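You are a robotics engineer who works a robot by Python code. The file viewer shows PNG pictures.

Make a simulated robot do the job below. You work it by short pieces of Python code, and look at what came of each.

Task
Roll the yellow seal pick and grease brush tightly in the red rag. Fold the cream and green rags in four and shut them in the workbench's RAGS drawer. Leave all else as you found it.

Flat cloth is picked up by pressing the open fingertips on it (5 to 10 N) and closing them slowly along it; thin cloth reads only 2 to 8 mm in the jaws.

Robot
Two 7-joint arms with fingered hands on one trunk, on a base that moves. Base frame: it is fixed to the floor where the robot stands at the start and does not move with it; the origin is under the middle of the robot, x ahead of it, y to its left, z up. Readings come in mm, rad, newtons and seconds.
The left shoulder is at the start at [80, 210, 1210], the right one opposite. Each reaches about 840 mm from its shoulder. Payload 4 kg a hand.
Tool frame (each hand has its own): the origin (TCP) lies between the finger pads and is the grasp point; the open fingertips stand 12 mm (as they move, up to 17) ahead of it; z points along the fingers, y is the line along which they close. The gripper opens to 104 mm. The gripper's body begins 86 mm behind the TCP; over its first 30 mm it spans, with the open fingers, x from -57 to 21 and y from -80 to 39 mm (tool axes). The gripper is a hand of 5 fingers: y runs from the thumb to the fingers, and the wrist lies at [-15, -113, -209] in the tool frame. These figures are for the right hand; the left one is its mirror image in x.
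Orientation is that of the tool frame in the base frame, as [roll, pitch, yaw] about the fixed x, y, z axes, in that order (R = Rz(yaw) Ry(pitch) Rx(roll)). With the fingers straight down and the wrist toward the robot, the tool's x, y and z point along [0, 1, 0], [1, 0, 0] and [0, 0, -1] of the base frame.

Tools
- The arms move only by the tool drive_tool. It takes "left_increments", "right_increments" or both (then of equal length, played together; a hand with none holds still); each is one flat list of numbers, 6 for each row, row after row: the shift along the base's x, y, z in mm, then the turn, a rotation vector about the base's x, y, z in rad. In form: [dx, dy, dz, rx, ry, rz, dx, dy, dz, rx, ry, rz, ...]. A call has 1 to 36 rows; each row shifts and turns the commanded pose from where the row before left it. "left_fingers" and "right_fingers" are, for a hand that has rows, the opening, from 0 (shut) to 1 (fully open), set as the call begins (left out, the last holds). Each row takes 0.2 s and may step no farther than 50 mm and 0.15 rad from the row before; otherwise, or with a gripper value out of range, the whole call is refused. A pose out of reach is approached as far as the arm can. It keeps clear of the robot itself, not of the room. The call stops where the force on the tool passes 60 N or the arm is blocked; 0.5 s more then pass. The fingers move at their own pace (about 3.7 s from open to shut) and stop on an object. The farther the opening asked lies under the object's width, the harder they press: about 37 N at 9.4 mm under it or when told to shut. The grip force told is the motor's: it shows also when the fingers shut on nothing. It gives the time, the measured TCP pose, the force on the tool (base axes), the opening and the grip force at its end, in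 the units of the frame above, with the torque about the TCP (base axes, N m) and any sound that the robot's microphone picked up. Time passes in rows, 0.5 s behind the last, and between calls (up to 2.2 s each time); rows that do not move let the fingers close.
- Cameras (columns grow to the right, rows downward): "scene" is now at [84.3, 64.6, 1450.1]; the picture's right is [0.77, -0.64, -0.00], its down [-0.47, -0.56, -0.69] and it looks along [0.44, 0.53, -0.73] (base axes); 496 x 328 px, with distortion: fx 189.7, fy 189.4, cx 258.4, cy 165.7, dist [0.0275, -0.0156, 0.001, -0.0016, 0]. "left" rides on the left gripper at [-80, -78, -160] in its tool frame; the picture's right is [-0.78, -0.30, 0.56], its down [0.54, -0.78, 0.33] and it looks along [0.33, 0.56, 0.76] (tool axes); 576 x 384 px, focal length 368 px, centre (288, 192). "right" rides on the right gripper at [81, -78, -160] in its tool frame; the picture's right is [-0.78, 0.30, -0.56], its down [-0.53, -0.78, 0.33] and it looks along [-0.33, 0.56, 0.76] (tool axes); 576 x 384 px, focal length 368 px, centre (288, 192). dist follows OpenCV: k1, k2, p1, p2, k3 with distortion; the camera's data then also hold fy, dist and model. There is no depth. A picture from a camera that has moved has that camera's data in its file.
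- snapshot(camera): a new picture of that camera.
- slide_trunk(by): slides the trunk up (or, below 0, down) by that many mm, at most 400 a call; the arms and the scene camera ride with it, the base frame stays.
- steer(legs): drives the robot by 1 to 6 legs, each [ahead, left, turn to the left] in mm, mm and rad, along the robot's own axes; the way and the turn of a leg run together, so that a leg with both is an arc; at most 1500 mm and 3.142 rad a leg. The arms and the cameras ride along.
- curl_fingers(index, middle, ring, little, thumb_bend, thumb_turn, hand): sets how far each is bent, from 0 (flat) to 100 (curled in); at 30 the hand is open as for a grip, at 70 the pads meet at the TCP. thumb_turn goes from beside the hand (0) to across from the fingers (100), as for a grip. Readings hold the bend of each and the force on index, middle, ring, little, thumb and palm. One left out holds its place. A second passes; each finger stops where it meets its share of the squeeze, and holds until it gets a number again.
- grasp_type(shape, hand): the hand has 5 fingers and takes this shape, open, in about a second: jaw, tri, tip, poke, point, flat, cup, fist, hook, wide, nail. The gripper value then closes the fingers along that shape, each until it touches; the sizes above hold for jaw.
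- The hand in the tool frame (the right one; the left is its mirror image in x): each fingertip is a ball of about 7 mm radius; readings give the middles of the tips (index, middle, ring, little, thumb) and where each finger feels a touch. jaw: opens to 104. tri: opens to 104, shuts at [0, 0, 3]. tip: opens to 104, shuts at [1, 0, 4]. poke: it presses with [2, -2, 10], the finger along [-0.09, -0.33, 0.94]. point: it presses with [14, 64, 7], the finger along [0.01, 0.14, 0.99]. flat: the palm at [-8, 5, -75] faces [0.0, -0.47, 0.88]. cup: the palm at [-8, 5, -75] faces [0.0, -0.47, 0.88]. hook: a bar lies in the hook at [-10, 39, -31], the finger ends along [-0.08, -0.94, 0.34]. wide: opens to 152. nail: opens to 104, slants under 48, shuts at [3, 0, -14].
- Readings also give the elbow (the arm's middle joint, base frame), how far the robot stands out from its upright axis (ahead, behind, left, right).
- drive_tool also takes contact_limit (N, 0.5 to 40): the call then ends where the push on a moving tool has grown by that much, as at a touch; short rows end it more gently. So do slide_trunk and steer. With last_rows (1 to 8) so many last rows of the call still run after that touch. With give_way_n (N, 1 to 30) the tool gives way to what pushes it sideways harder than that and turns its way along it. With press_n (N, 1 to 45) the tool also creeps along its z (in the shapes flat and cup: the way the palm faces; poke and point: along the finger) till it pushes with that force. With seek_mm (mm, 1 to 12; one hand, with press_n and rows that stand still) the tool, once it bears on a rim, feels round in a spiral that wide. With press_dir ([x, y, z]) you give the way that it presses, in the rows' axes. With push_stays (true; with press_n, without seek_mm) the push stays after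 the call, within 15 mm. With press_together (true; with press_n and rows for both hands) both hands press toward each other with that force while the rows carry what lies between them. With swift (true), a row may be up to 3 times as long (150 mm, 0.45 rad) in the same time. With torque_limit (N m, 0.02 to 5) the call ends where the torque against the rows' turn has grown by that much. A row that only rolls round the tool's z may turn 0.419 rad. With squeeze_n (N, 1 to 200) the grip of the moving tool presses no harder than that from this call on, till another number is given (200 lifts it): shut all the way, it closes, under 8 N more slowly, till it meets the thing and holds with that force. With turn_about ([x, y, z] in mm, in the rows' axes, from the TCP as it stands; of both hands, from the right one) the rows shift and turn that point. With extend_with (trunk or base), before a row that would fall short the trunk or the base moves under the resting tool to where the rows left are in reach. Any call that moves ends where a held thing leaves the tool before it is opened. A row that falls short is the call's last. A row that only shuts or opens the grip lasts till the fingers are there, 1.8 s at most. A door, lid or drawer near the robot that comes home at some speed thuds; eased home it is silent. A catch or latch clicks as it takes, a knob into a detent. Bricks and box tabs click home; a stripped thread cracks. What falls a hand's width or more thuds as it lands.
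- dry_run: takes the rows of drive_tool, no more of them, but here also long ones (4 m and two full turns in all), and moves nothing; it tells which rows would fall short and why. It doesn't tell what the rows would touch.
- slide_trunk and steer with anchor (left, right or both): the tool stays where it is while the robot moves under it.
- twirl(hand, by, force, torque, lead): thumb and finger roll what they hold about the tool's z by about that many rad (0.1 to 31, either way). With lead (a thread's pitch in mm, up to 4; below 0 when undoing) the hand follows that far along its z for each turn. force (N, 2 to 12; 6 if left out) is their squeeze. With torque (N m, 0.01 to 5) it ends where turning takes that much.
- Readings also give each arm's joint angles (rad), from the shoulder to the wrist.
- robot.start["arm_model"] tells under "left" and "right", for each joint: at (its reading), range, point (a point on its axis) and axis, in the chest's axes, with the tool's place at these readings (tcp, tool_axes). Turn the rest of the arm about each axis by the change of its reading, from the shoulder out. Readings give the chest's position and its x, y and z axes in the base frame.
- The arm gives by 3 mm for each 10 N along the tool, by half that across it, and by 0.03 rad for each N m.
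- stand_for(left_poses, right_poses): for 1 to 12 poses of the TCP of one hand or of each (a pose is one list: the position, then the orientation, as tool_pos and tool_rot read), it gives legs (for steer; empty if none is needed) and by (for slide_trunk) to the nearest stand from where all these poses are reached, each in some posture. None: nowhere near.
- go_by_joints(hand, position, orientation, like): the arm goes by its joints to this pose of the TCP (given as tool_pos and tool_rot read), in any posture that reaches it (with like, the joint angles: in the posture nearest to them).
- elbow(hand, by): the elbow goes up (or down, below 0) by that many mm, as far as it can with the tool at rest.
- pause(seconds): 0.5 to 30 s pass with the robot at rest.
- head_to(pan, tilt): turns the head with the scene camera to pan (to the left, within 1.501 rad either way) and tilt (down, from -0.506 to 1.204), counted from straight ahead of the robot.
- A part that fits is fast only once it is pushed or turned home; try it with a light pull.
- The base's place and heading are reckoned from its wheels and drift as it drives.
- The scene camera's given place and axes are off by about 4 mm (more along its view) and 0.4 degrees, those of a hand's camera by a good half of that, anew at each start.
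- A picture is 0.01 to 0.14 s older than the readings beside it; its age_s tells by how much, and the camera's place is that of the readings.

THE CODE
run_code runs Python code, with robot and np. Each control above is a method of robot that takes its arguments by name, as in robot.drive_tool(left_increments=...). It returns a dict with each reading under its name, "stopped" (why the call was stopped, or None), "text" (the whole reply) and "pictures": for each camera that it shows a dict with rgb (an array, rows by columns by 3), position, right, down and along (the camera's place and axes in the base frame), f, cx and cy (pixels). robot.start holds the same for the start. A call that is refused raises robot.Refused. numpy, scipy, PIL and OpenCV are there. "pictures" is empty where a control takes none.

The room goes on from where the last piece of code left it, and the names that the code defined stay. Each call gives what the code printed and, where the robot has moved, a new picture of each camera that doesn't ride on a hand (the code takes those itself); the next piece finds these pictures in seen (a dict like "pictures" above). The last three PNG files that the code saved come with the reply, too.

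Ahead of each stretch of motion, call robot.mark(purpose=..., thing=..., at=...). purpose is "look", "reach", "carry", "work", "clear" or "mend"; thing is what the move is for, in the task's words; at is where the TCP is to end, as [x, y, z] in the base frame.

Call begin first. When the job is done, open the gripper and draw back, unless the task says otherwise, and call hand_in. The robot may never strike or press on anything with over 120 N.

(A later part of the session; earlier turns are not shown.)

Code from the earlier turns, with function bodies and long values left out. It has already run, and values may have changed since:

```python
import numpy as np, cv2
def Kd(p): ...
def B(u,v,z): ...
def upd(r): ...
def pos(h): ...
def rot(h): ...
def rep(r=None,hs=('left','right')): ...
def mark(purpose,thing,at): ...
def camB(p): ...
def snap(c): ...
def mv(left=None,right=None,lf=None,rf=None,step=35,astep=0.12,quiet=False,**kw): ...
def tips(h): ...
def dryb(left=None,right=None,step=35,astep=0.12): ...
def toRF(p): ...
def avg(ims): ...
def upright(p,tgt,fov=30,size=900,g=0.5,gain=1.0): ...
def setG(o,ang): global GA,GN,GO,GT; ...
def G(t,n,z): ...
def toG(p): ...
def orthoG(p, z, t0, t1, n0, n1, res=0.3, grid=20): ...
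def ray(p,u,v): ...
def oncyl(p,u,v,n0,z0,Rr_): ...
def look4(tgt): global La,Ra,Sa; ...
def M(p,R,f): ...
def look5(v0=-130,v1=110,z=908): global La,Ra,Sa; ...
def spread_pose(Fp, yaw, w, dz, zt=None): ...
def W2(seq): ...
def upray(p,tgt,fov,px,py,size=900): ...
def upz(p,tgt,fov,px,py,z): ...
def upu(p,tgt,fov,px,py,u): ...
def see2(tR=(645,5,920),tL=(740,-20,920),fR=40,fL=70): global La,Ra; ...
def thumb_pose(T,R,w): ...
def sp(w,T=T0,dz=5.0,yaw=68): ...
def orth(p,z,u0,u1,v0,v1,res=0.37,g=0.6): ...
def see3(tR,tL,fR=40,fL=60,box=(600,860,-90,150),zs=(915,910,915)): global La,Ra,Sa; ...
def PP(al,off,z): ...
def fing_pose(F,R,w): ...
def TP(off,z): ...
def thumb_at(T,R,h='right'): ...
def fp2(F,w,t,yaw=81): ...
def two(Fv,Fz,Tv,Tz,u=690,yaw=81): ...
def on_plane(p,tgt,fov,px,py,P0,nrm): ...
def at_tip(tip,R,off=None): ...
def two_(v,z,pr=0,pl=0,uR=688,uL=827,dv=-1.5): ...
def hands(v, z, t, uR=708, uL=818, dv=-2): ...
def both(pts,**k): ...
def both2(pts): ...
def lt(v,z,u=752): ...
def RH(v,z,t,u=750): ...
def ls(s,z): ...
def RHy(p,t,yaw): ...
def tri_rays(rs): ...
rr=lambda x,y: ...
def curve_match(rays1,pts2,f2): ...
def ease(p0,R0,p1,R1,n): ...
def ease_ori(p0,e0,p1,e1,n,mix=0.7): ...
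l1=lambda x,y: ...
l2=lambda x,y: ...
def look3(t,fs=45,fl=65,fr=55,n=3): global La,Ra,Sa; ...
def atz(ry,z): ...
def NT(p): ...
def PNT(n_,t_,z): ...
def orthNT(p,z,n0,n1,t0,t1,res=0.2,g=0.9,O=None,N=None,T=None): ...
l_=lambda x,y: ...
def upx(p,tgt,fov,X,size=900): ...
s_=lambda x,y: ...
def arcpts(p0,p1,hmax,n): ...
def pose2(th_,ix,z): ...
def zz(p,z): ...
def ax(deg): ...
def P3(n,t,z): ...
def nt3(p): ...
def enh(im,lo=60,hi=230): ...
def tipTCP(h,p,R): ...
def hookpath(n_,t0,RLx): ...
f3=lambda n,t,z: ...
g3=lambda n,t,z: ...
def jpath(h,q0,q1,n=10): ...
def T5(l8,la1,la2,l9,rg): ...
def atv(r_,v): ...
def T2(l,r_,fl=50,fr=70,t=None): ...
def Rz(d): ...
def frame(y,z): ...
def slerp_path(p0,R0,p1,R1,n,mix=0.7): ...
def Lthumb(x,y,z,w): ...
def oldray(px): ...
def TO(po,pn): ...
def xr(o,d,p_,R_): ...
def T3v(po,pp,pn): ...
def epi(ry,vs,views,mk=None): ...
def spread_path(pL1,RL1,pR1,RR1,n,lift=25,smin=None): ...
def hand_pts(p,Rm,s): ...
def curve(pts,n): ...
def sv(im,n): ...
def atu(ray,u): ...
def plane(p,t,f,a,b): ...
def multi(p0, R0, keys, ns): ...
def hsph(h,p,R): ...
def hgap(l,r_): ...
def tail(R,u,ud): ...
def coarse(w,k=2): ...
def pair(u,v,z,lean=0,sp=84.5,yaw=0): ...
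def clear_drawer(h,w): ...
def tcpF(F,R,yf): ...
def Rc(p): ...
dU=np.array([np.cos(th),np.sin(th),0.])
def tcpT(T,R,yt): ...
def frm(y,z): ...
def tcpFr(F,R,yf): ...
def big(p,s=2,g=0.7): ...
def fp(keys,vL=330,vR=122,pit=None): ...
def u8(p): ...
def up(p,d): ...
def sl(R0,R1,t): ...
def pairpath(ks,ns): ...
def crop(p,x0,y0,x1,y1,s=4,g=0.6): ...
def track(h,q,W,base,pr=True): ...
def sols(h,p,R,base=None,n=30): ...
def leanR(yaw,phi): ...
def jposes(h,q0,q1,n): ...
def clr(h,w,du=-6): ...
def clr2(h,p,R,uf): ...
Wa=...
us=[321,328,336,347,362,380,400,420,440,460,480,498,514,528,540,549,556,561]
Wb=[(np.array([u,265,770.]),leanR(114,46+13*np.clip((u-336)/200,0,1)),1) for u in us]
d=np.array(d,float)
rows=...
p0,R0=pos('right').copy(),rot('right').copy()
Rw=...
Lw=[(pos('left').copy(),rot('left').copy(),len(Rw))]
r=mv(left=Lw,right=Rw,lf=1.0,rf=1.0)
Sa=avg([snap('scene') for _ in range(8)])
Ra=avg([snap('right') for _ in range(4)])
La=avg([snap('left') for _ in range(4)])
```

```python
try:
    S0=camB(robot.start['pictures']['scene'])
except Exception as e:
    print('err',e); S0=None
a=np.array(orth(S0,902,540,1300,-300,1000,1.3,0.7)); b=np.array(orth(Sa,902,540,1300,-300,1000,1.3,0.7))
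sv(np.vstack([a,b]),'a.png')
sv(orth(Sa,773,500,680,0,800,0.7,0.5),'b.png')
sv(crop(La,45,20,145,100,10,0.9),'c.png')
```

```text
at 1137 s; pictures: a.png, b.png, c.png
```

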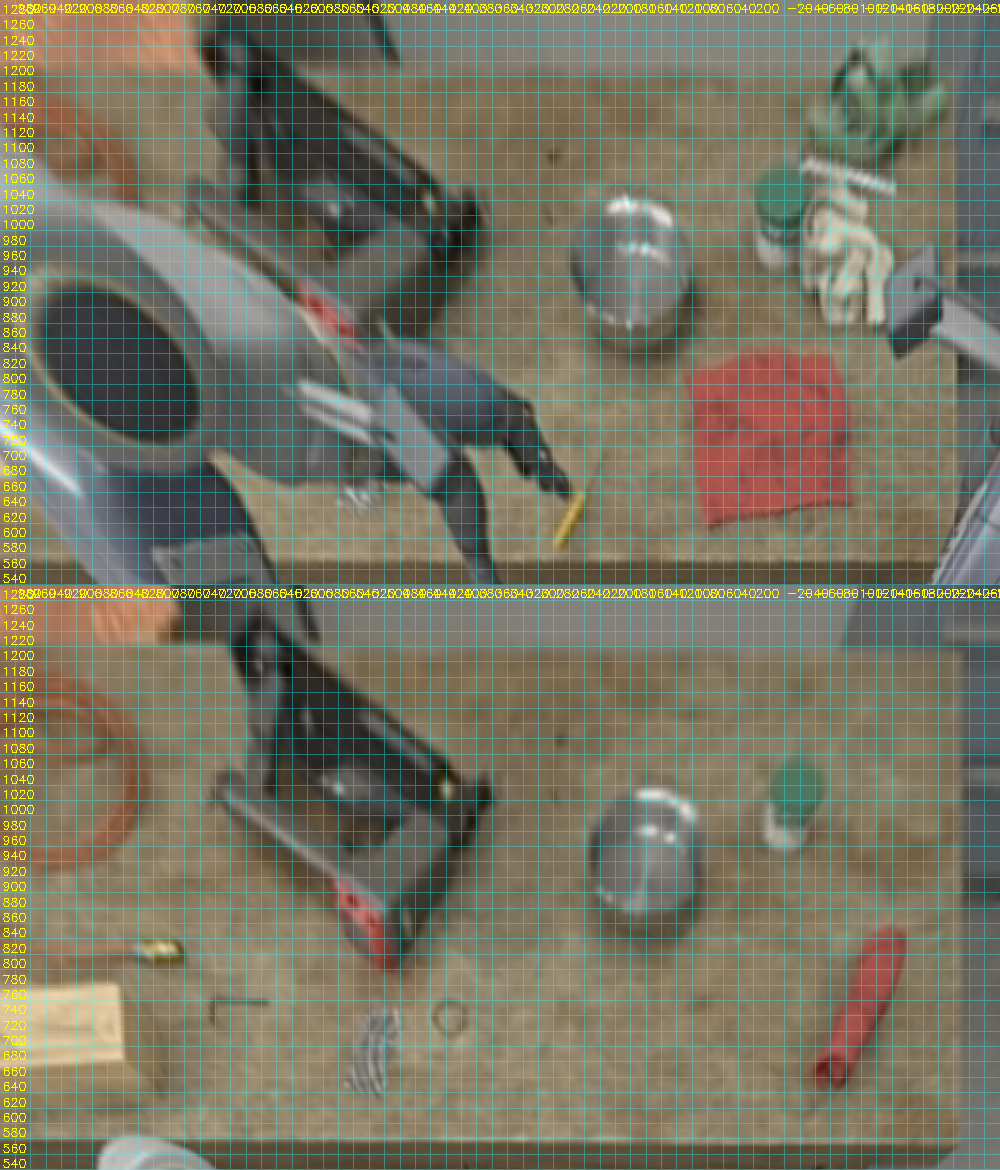

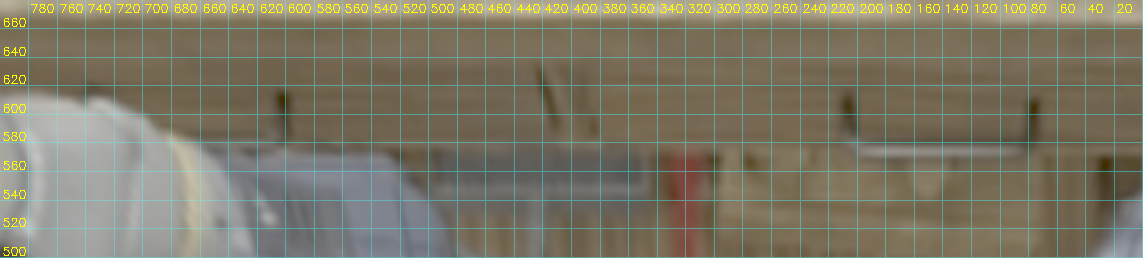

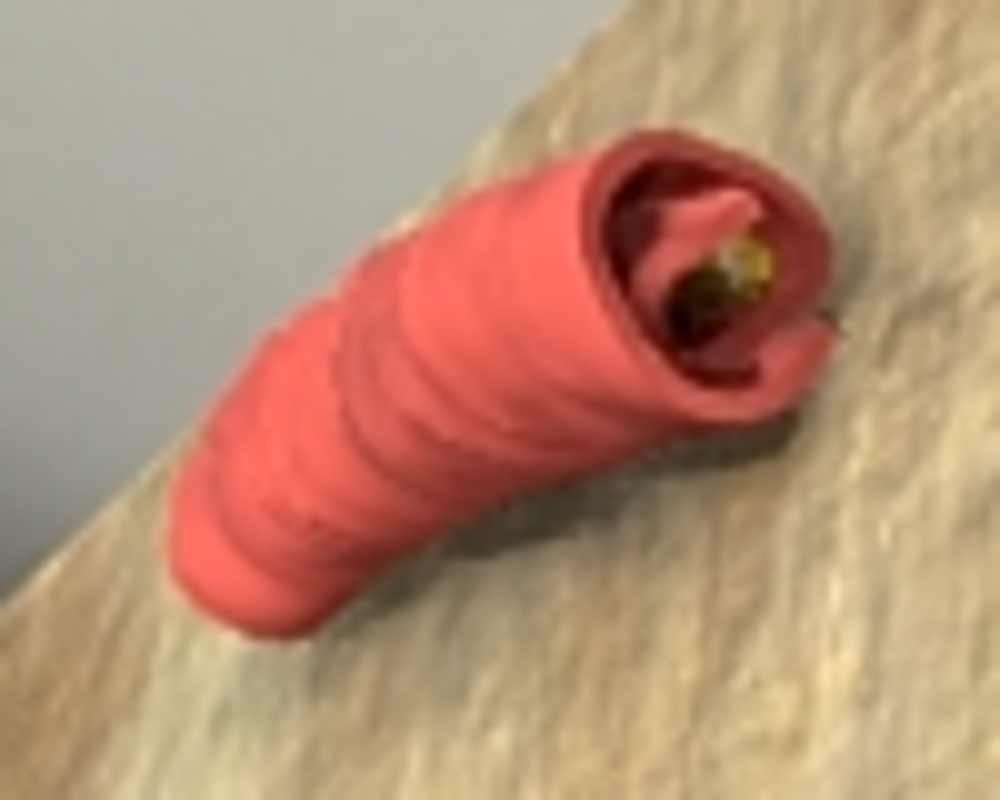

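```python
sv(upright(S0,np.array([1040,-100,905.]),22),'a.png')
print(list(robot.start['pictures'].keys()))
import os,glob
fs=sorted(glob.glob('*.png'),key=os.path.getmtime); print(len(fs),fs[:40])
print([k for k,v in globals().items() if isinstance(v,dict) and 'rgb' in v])
```

```text
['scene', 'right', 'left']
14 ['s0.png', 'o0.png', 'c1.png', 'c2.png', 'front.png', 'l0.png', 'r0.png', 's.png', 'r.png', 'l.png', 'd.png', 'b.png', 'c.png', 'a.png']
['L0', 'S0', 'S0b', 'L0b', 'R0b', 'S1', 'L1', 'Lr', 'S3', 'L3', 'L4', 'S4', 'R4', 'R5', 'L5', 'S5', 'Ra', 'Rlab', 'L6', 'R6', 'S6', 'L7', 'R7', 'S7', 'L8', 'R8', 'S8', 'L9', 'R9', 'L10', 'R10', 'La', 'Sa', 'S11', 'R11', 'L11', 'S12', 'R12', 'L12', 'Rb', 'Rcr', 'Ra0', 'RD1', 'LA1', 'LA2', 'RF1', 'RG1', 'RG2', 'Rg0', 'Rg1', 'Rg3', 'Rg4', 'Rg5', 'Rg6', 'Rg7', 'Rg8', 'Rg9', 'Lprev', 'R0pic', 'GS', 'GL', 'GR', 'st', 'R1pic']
at 1137 s; pictures: a.png
```

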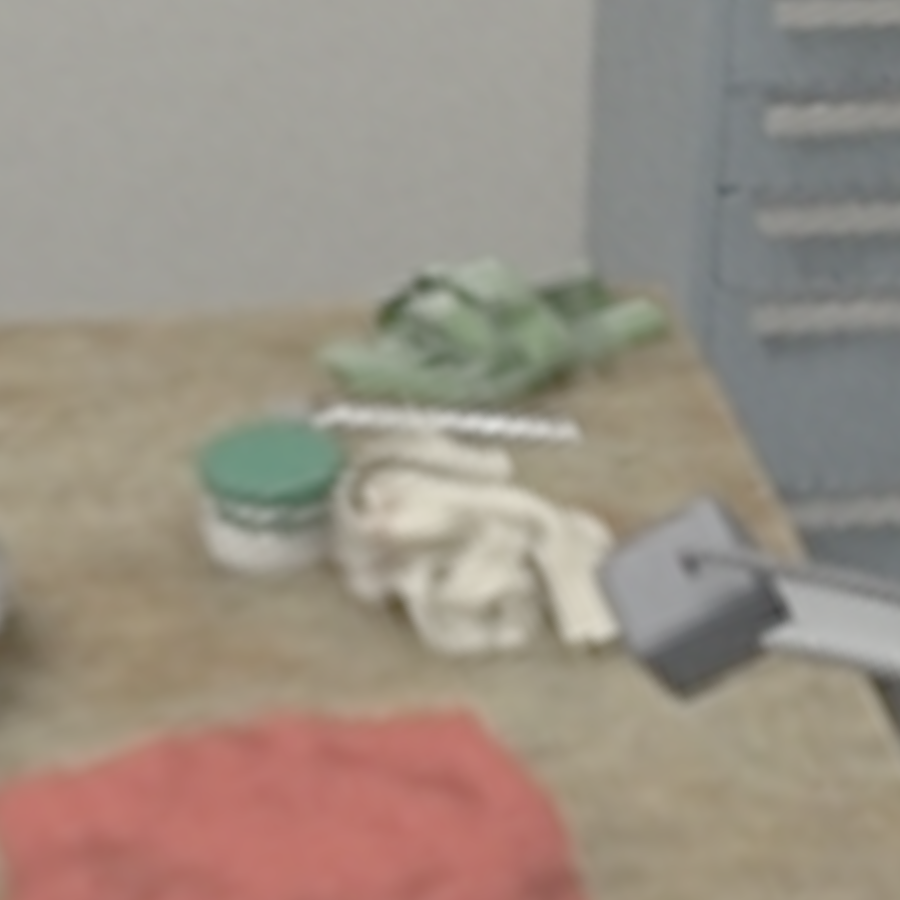

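```python
out=[]
for k in ['R0b','R4','R5','R6','R7','R8','R9','R10','S3','S5','S7','S8']:
    p=globals()[k]
    try:
        im=np.array(orth(p,903,960,1160,-200,40,0.8,0.7))
        if (im.sum(2)>0).mean()>0.5: out.append(im); print(k,p['position'].round())
    except Exception as e: print(k,e)
while len(out)%3: out.append(np.zeros_like(out[0]))
sv(np.vstack([np.hstack(out[i:i+3]) for i in range(0,len(out),3)]),'a.png')
```

```text
R4 [1018.    2. 1065.]
S3 [ 407.   35. 1447.]
S5 [ 407.   34. 1448.]
S7 [ 406.   36. 1449.]
S8 [ 407.   35. 1449.]
at 1137 s; pictures: a.png
```

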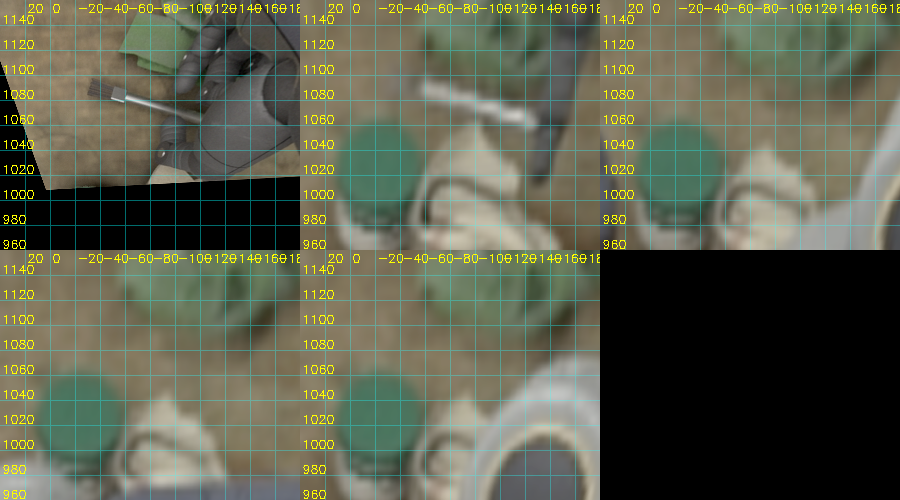

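Request:
hand_in()

```text
Handed in.
```

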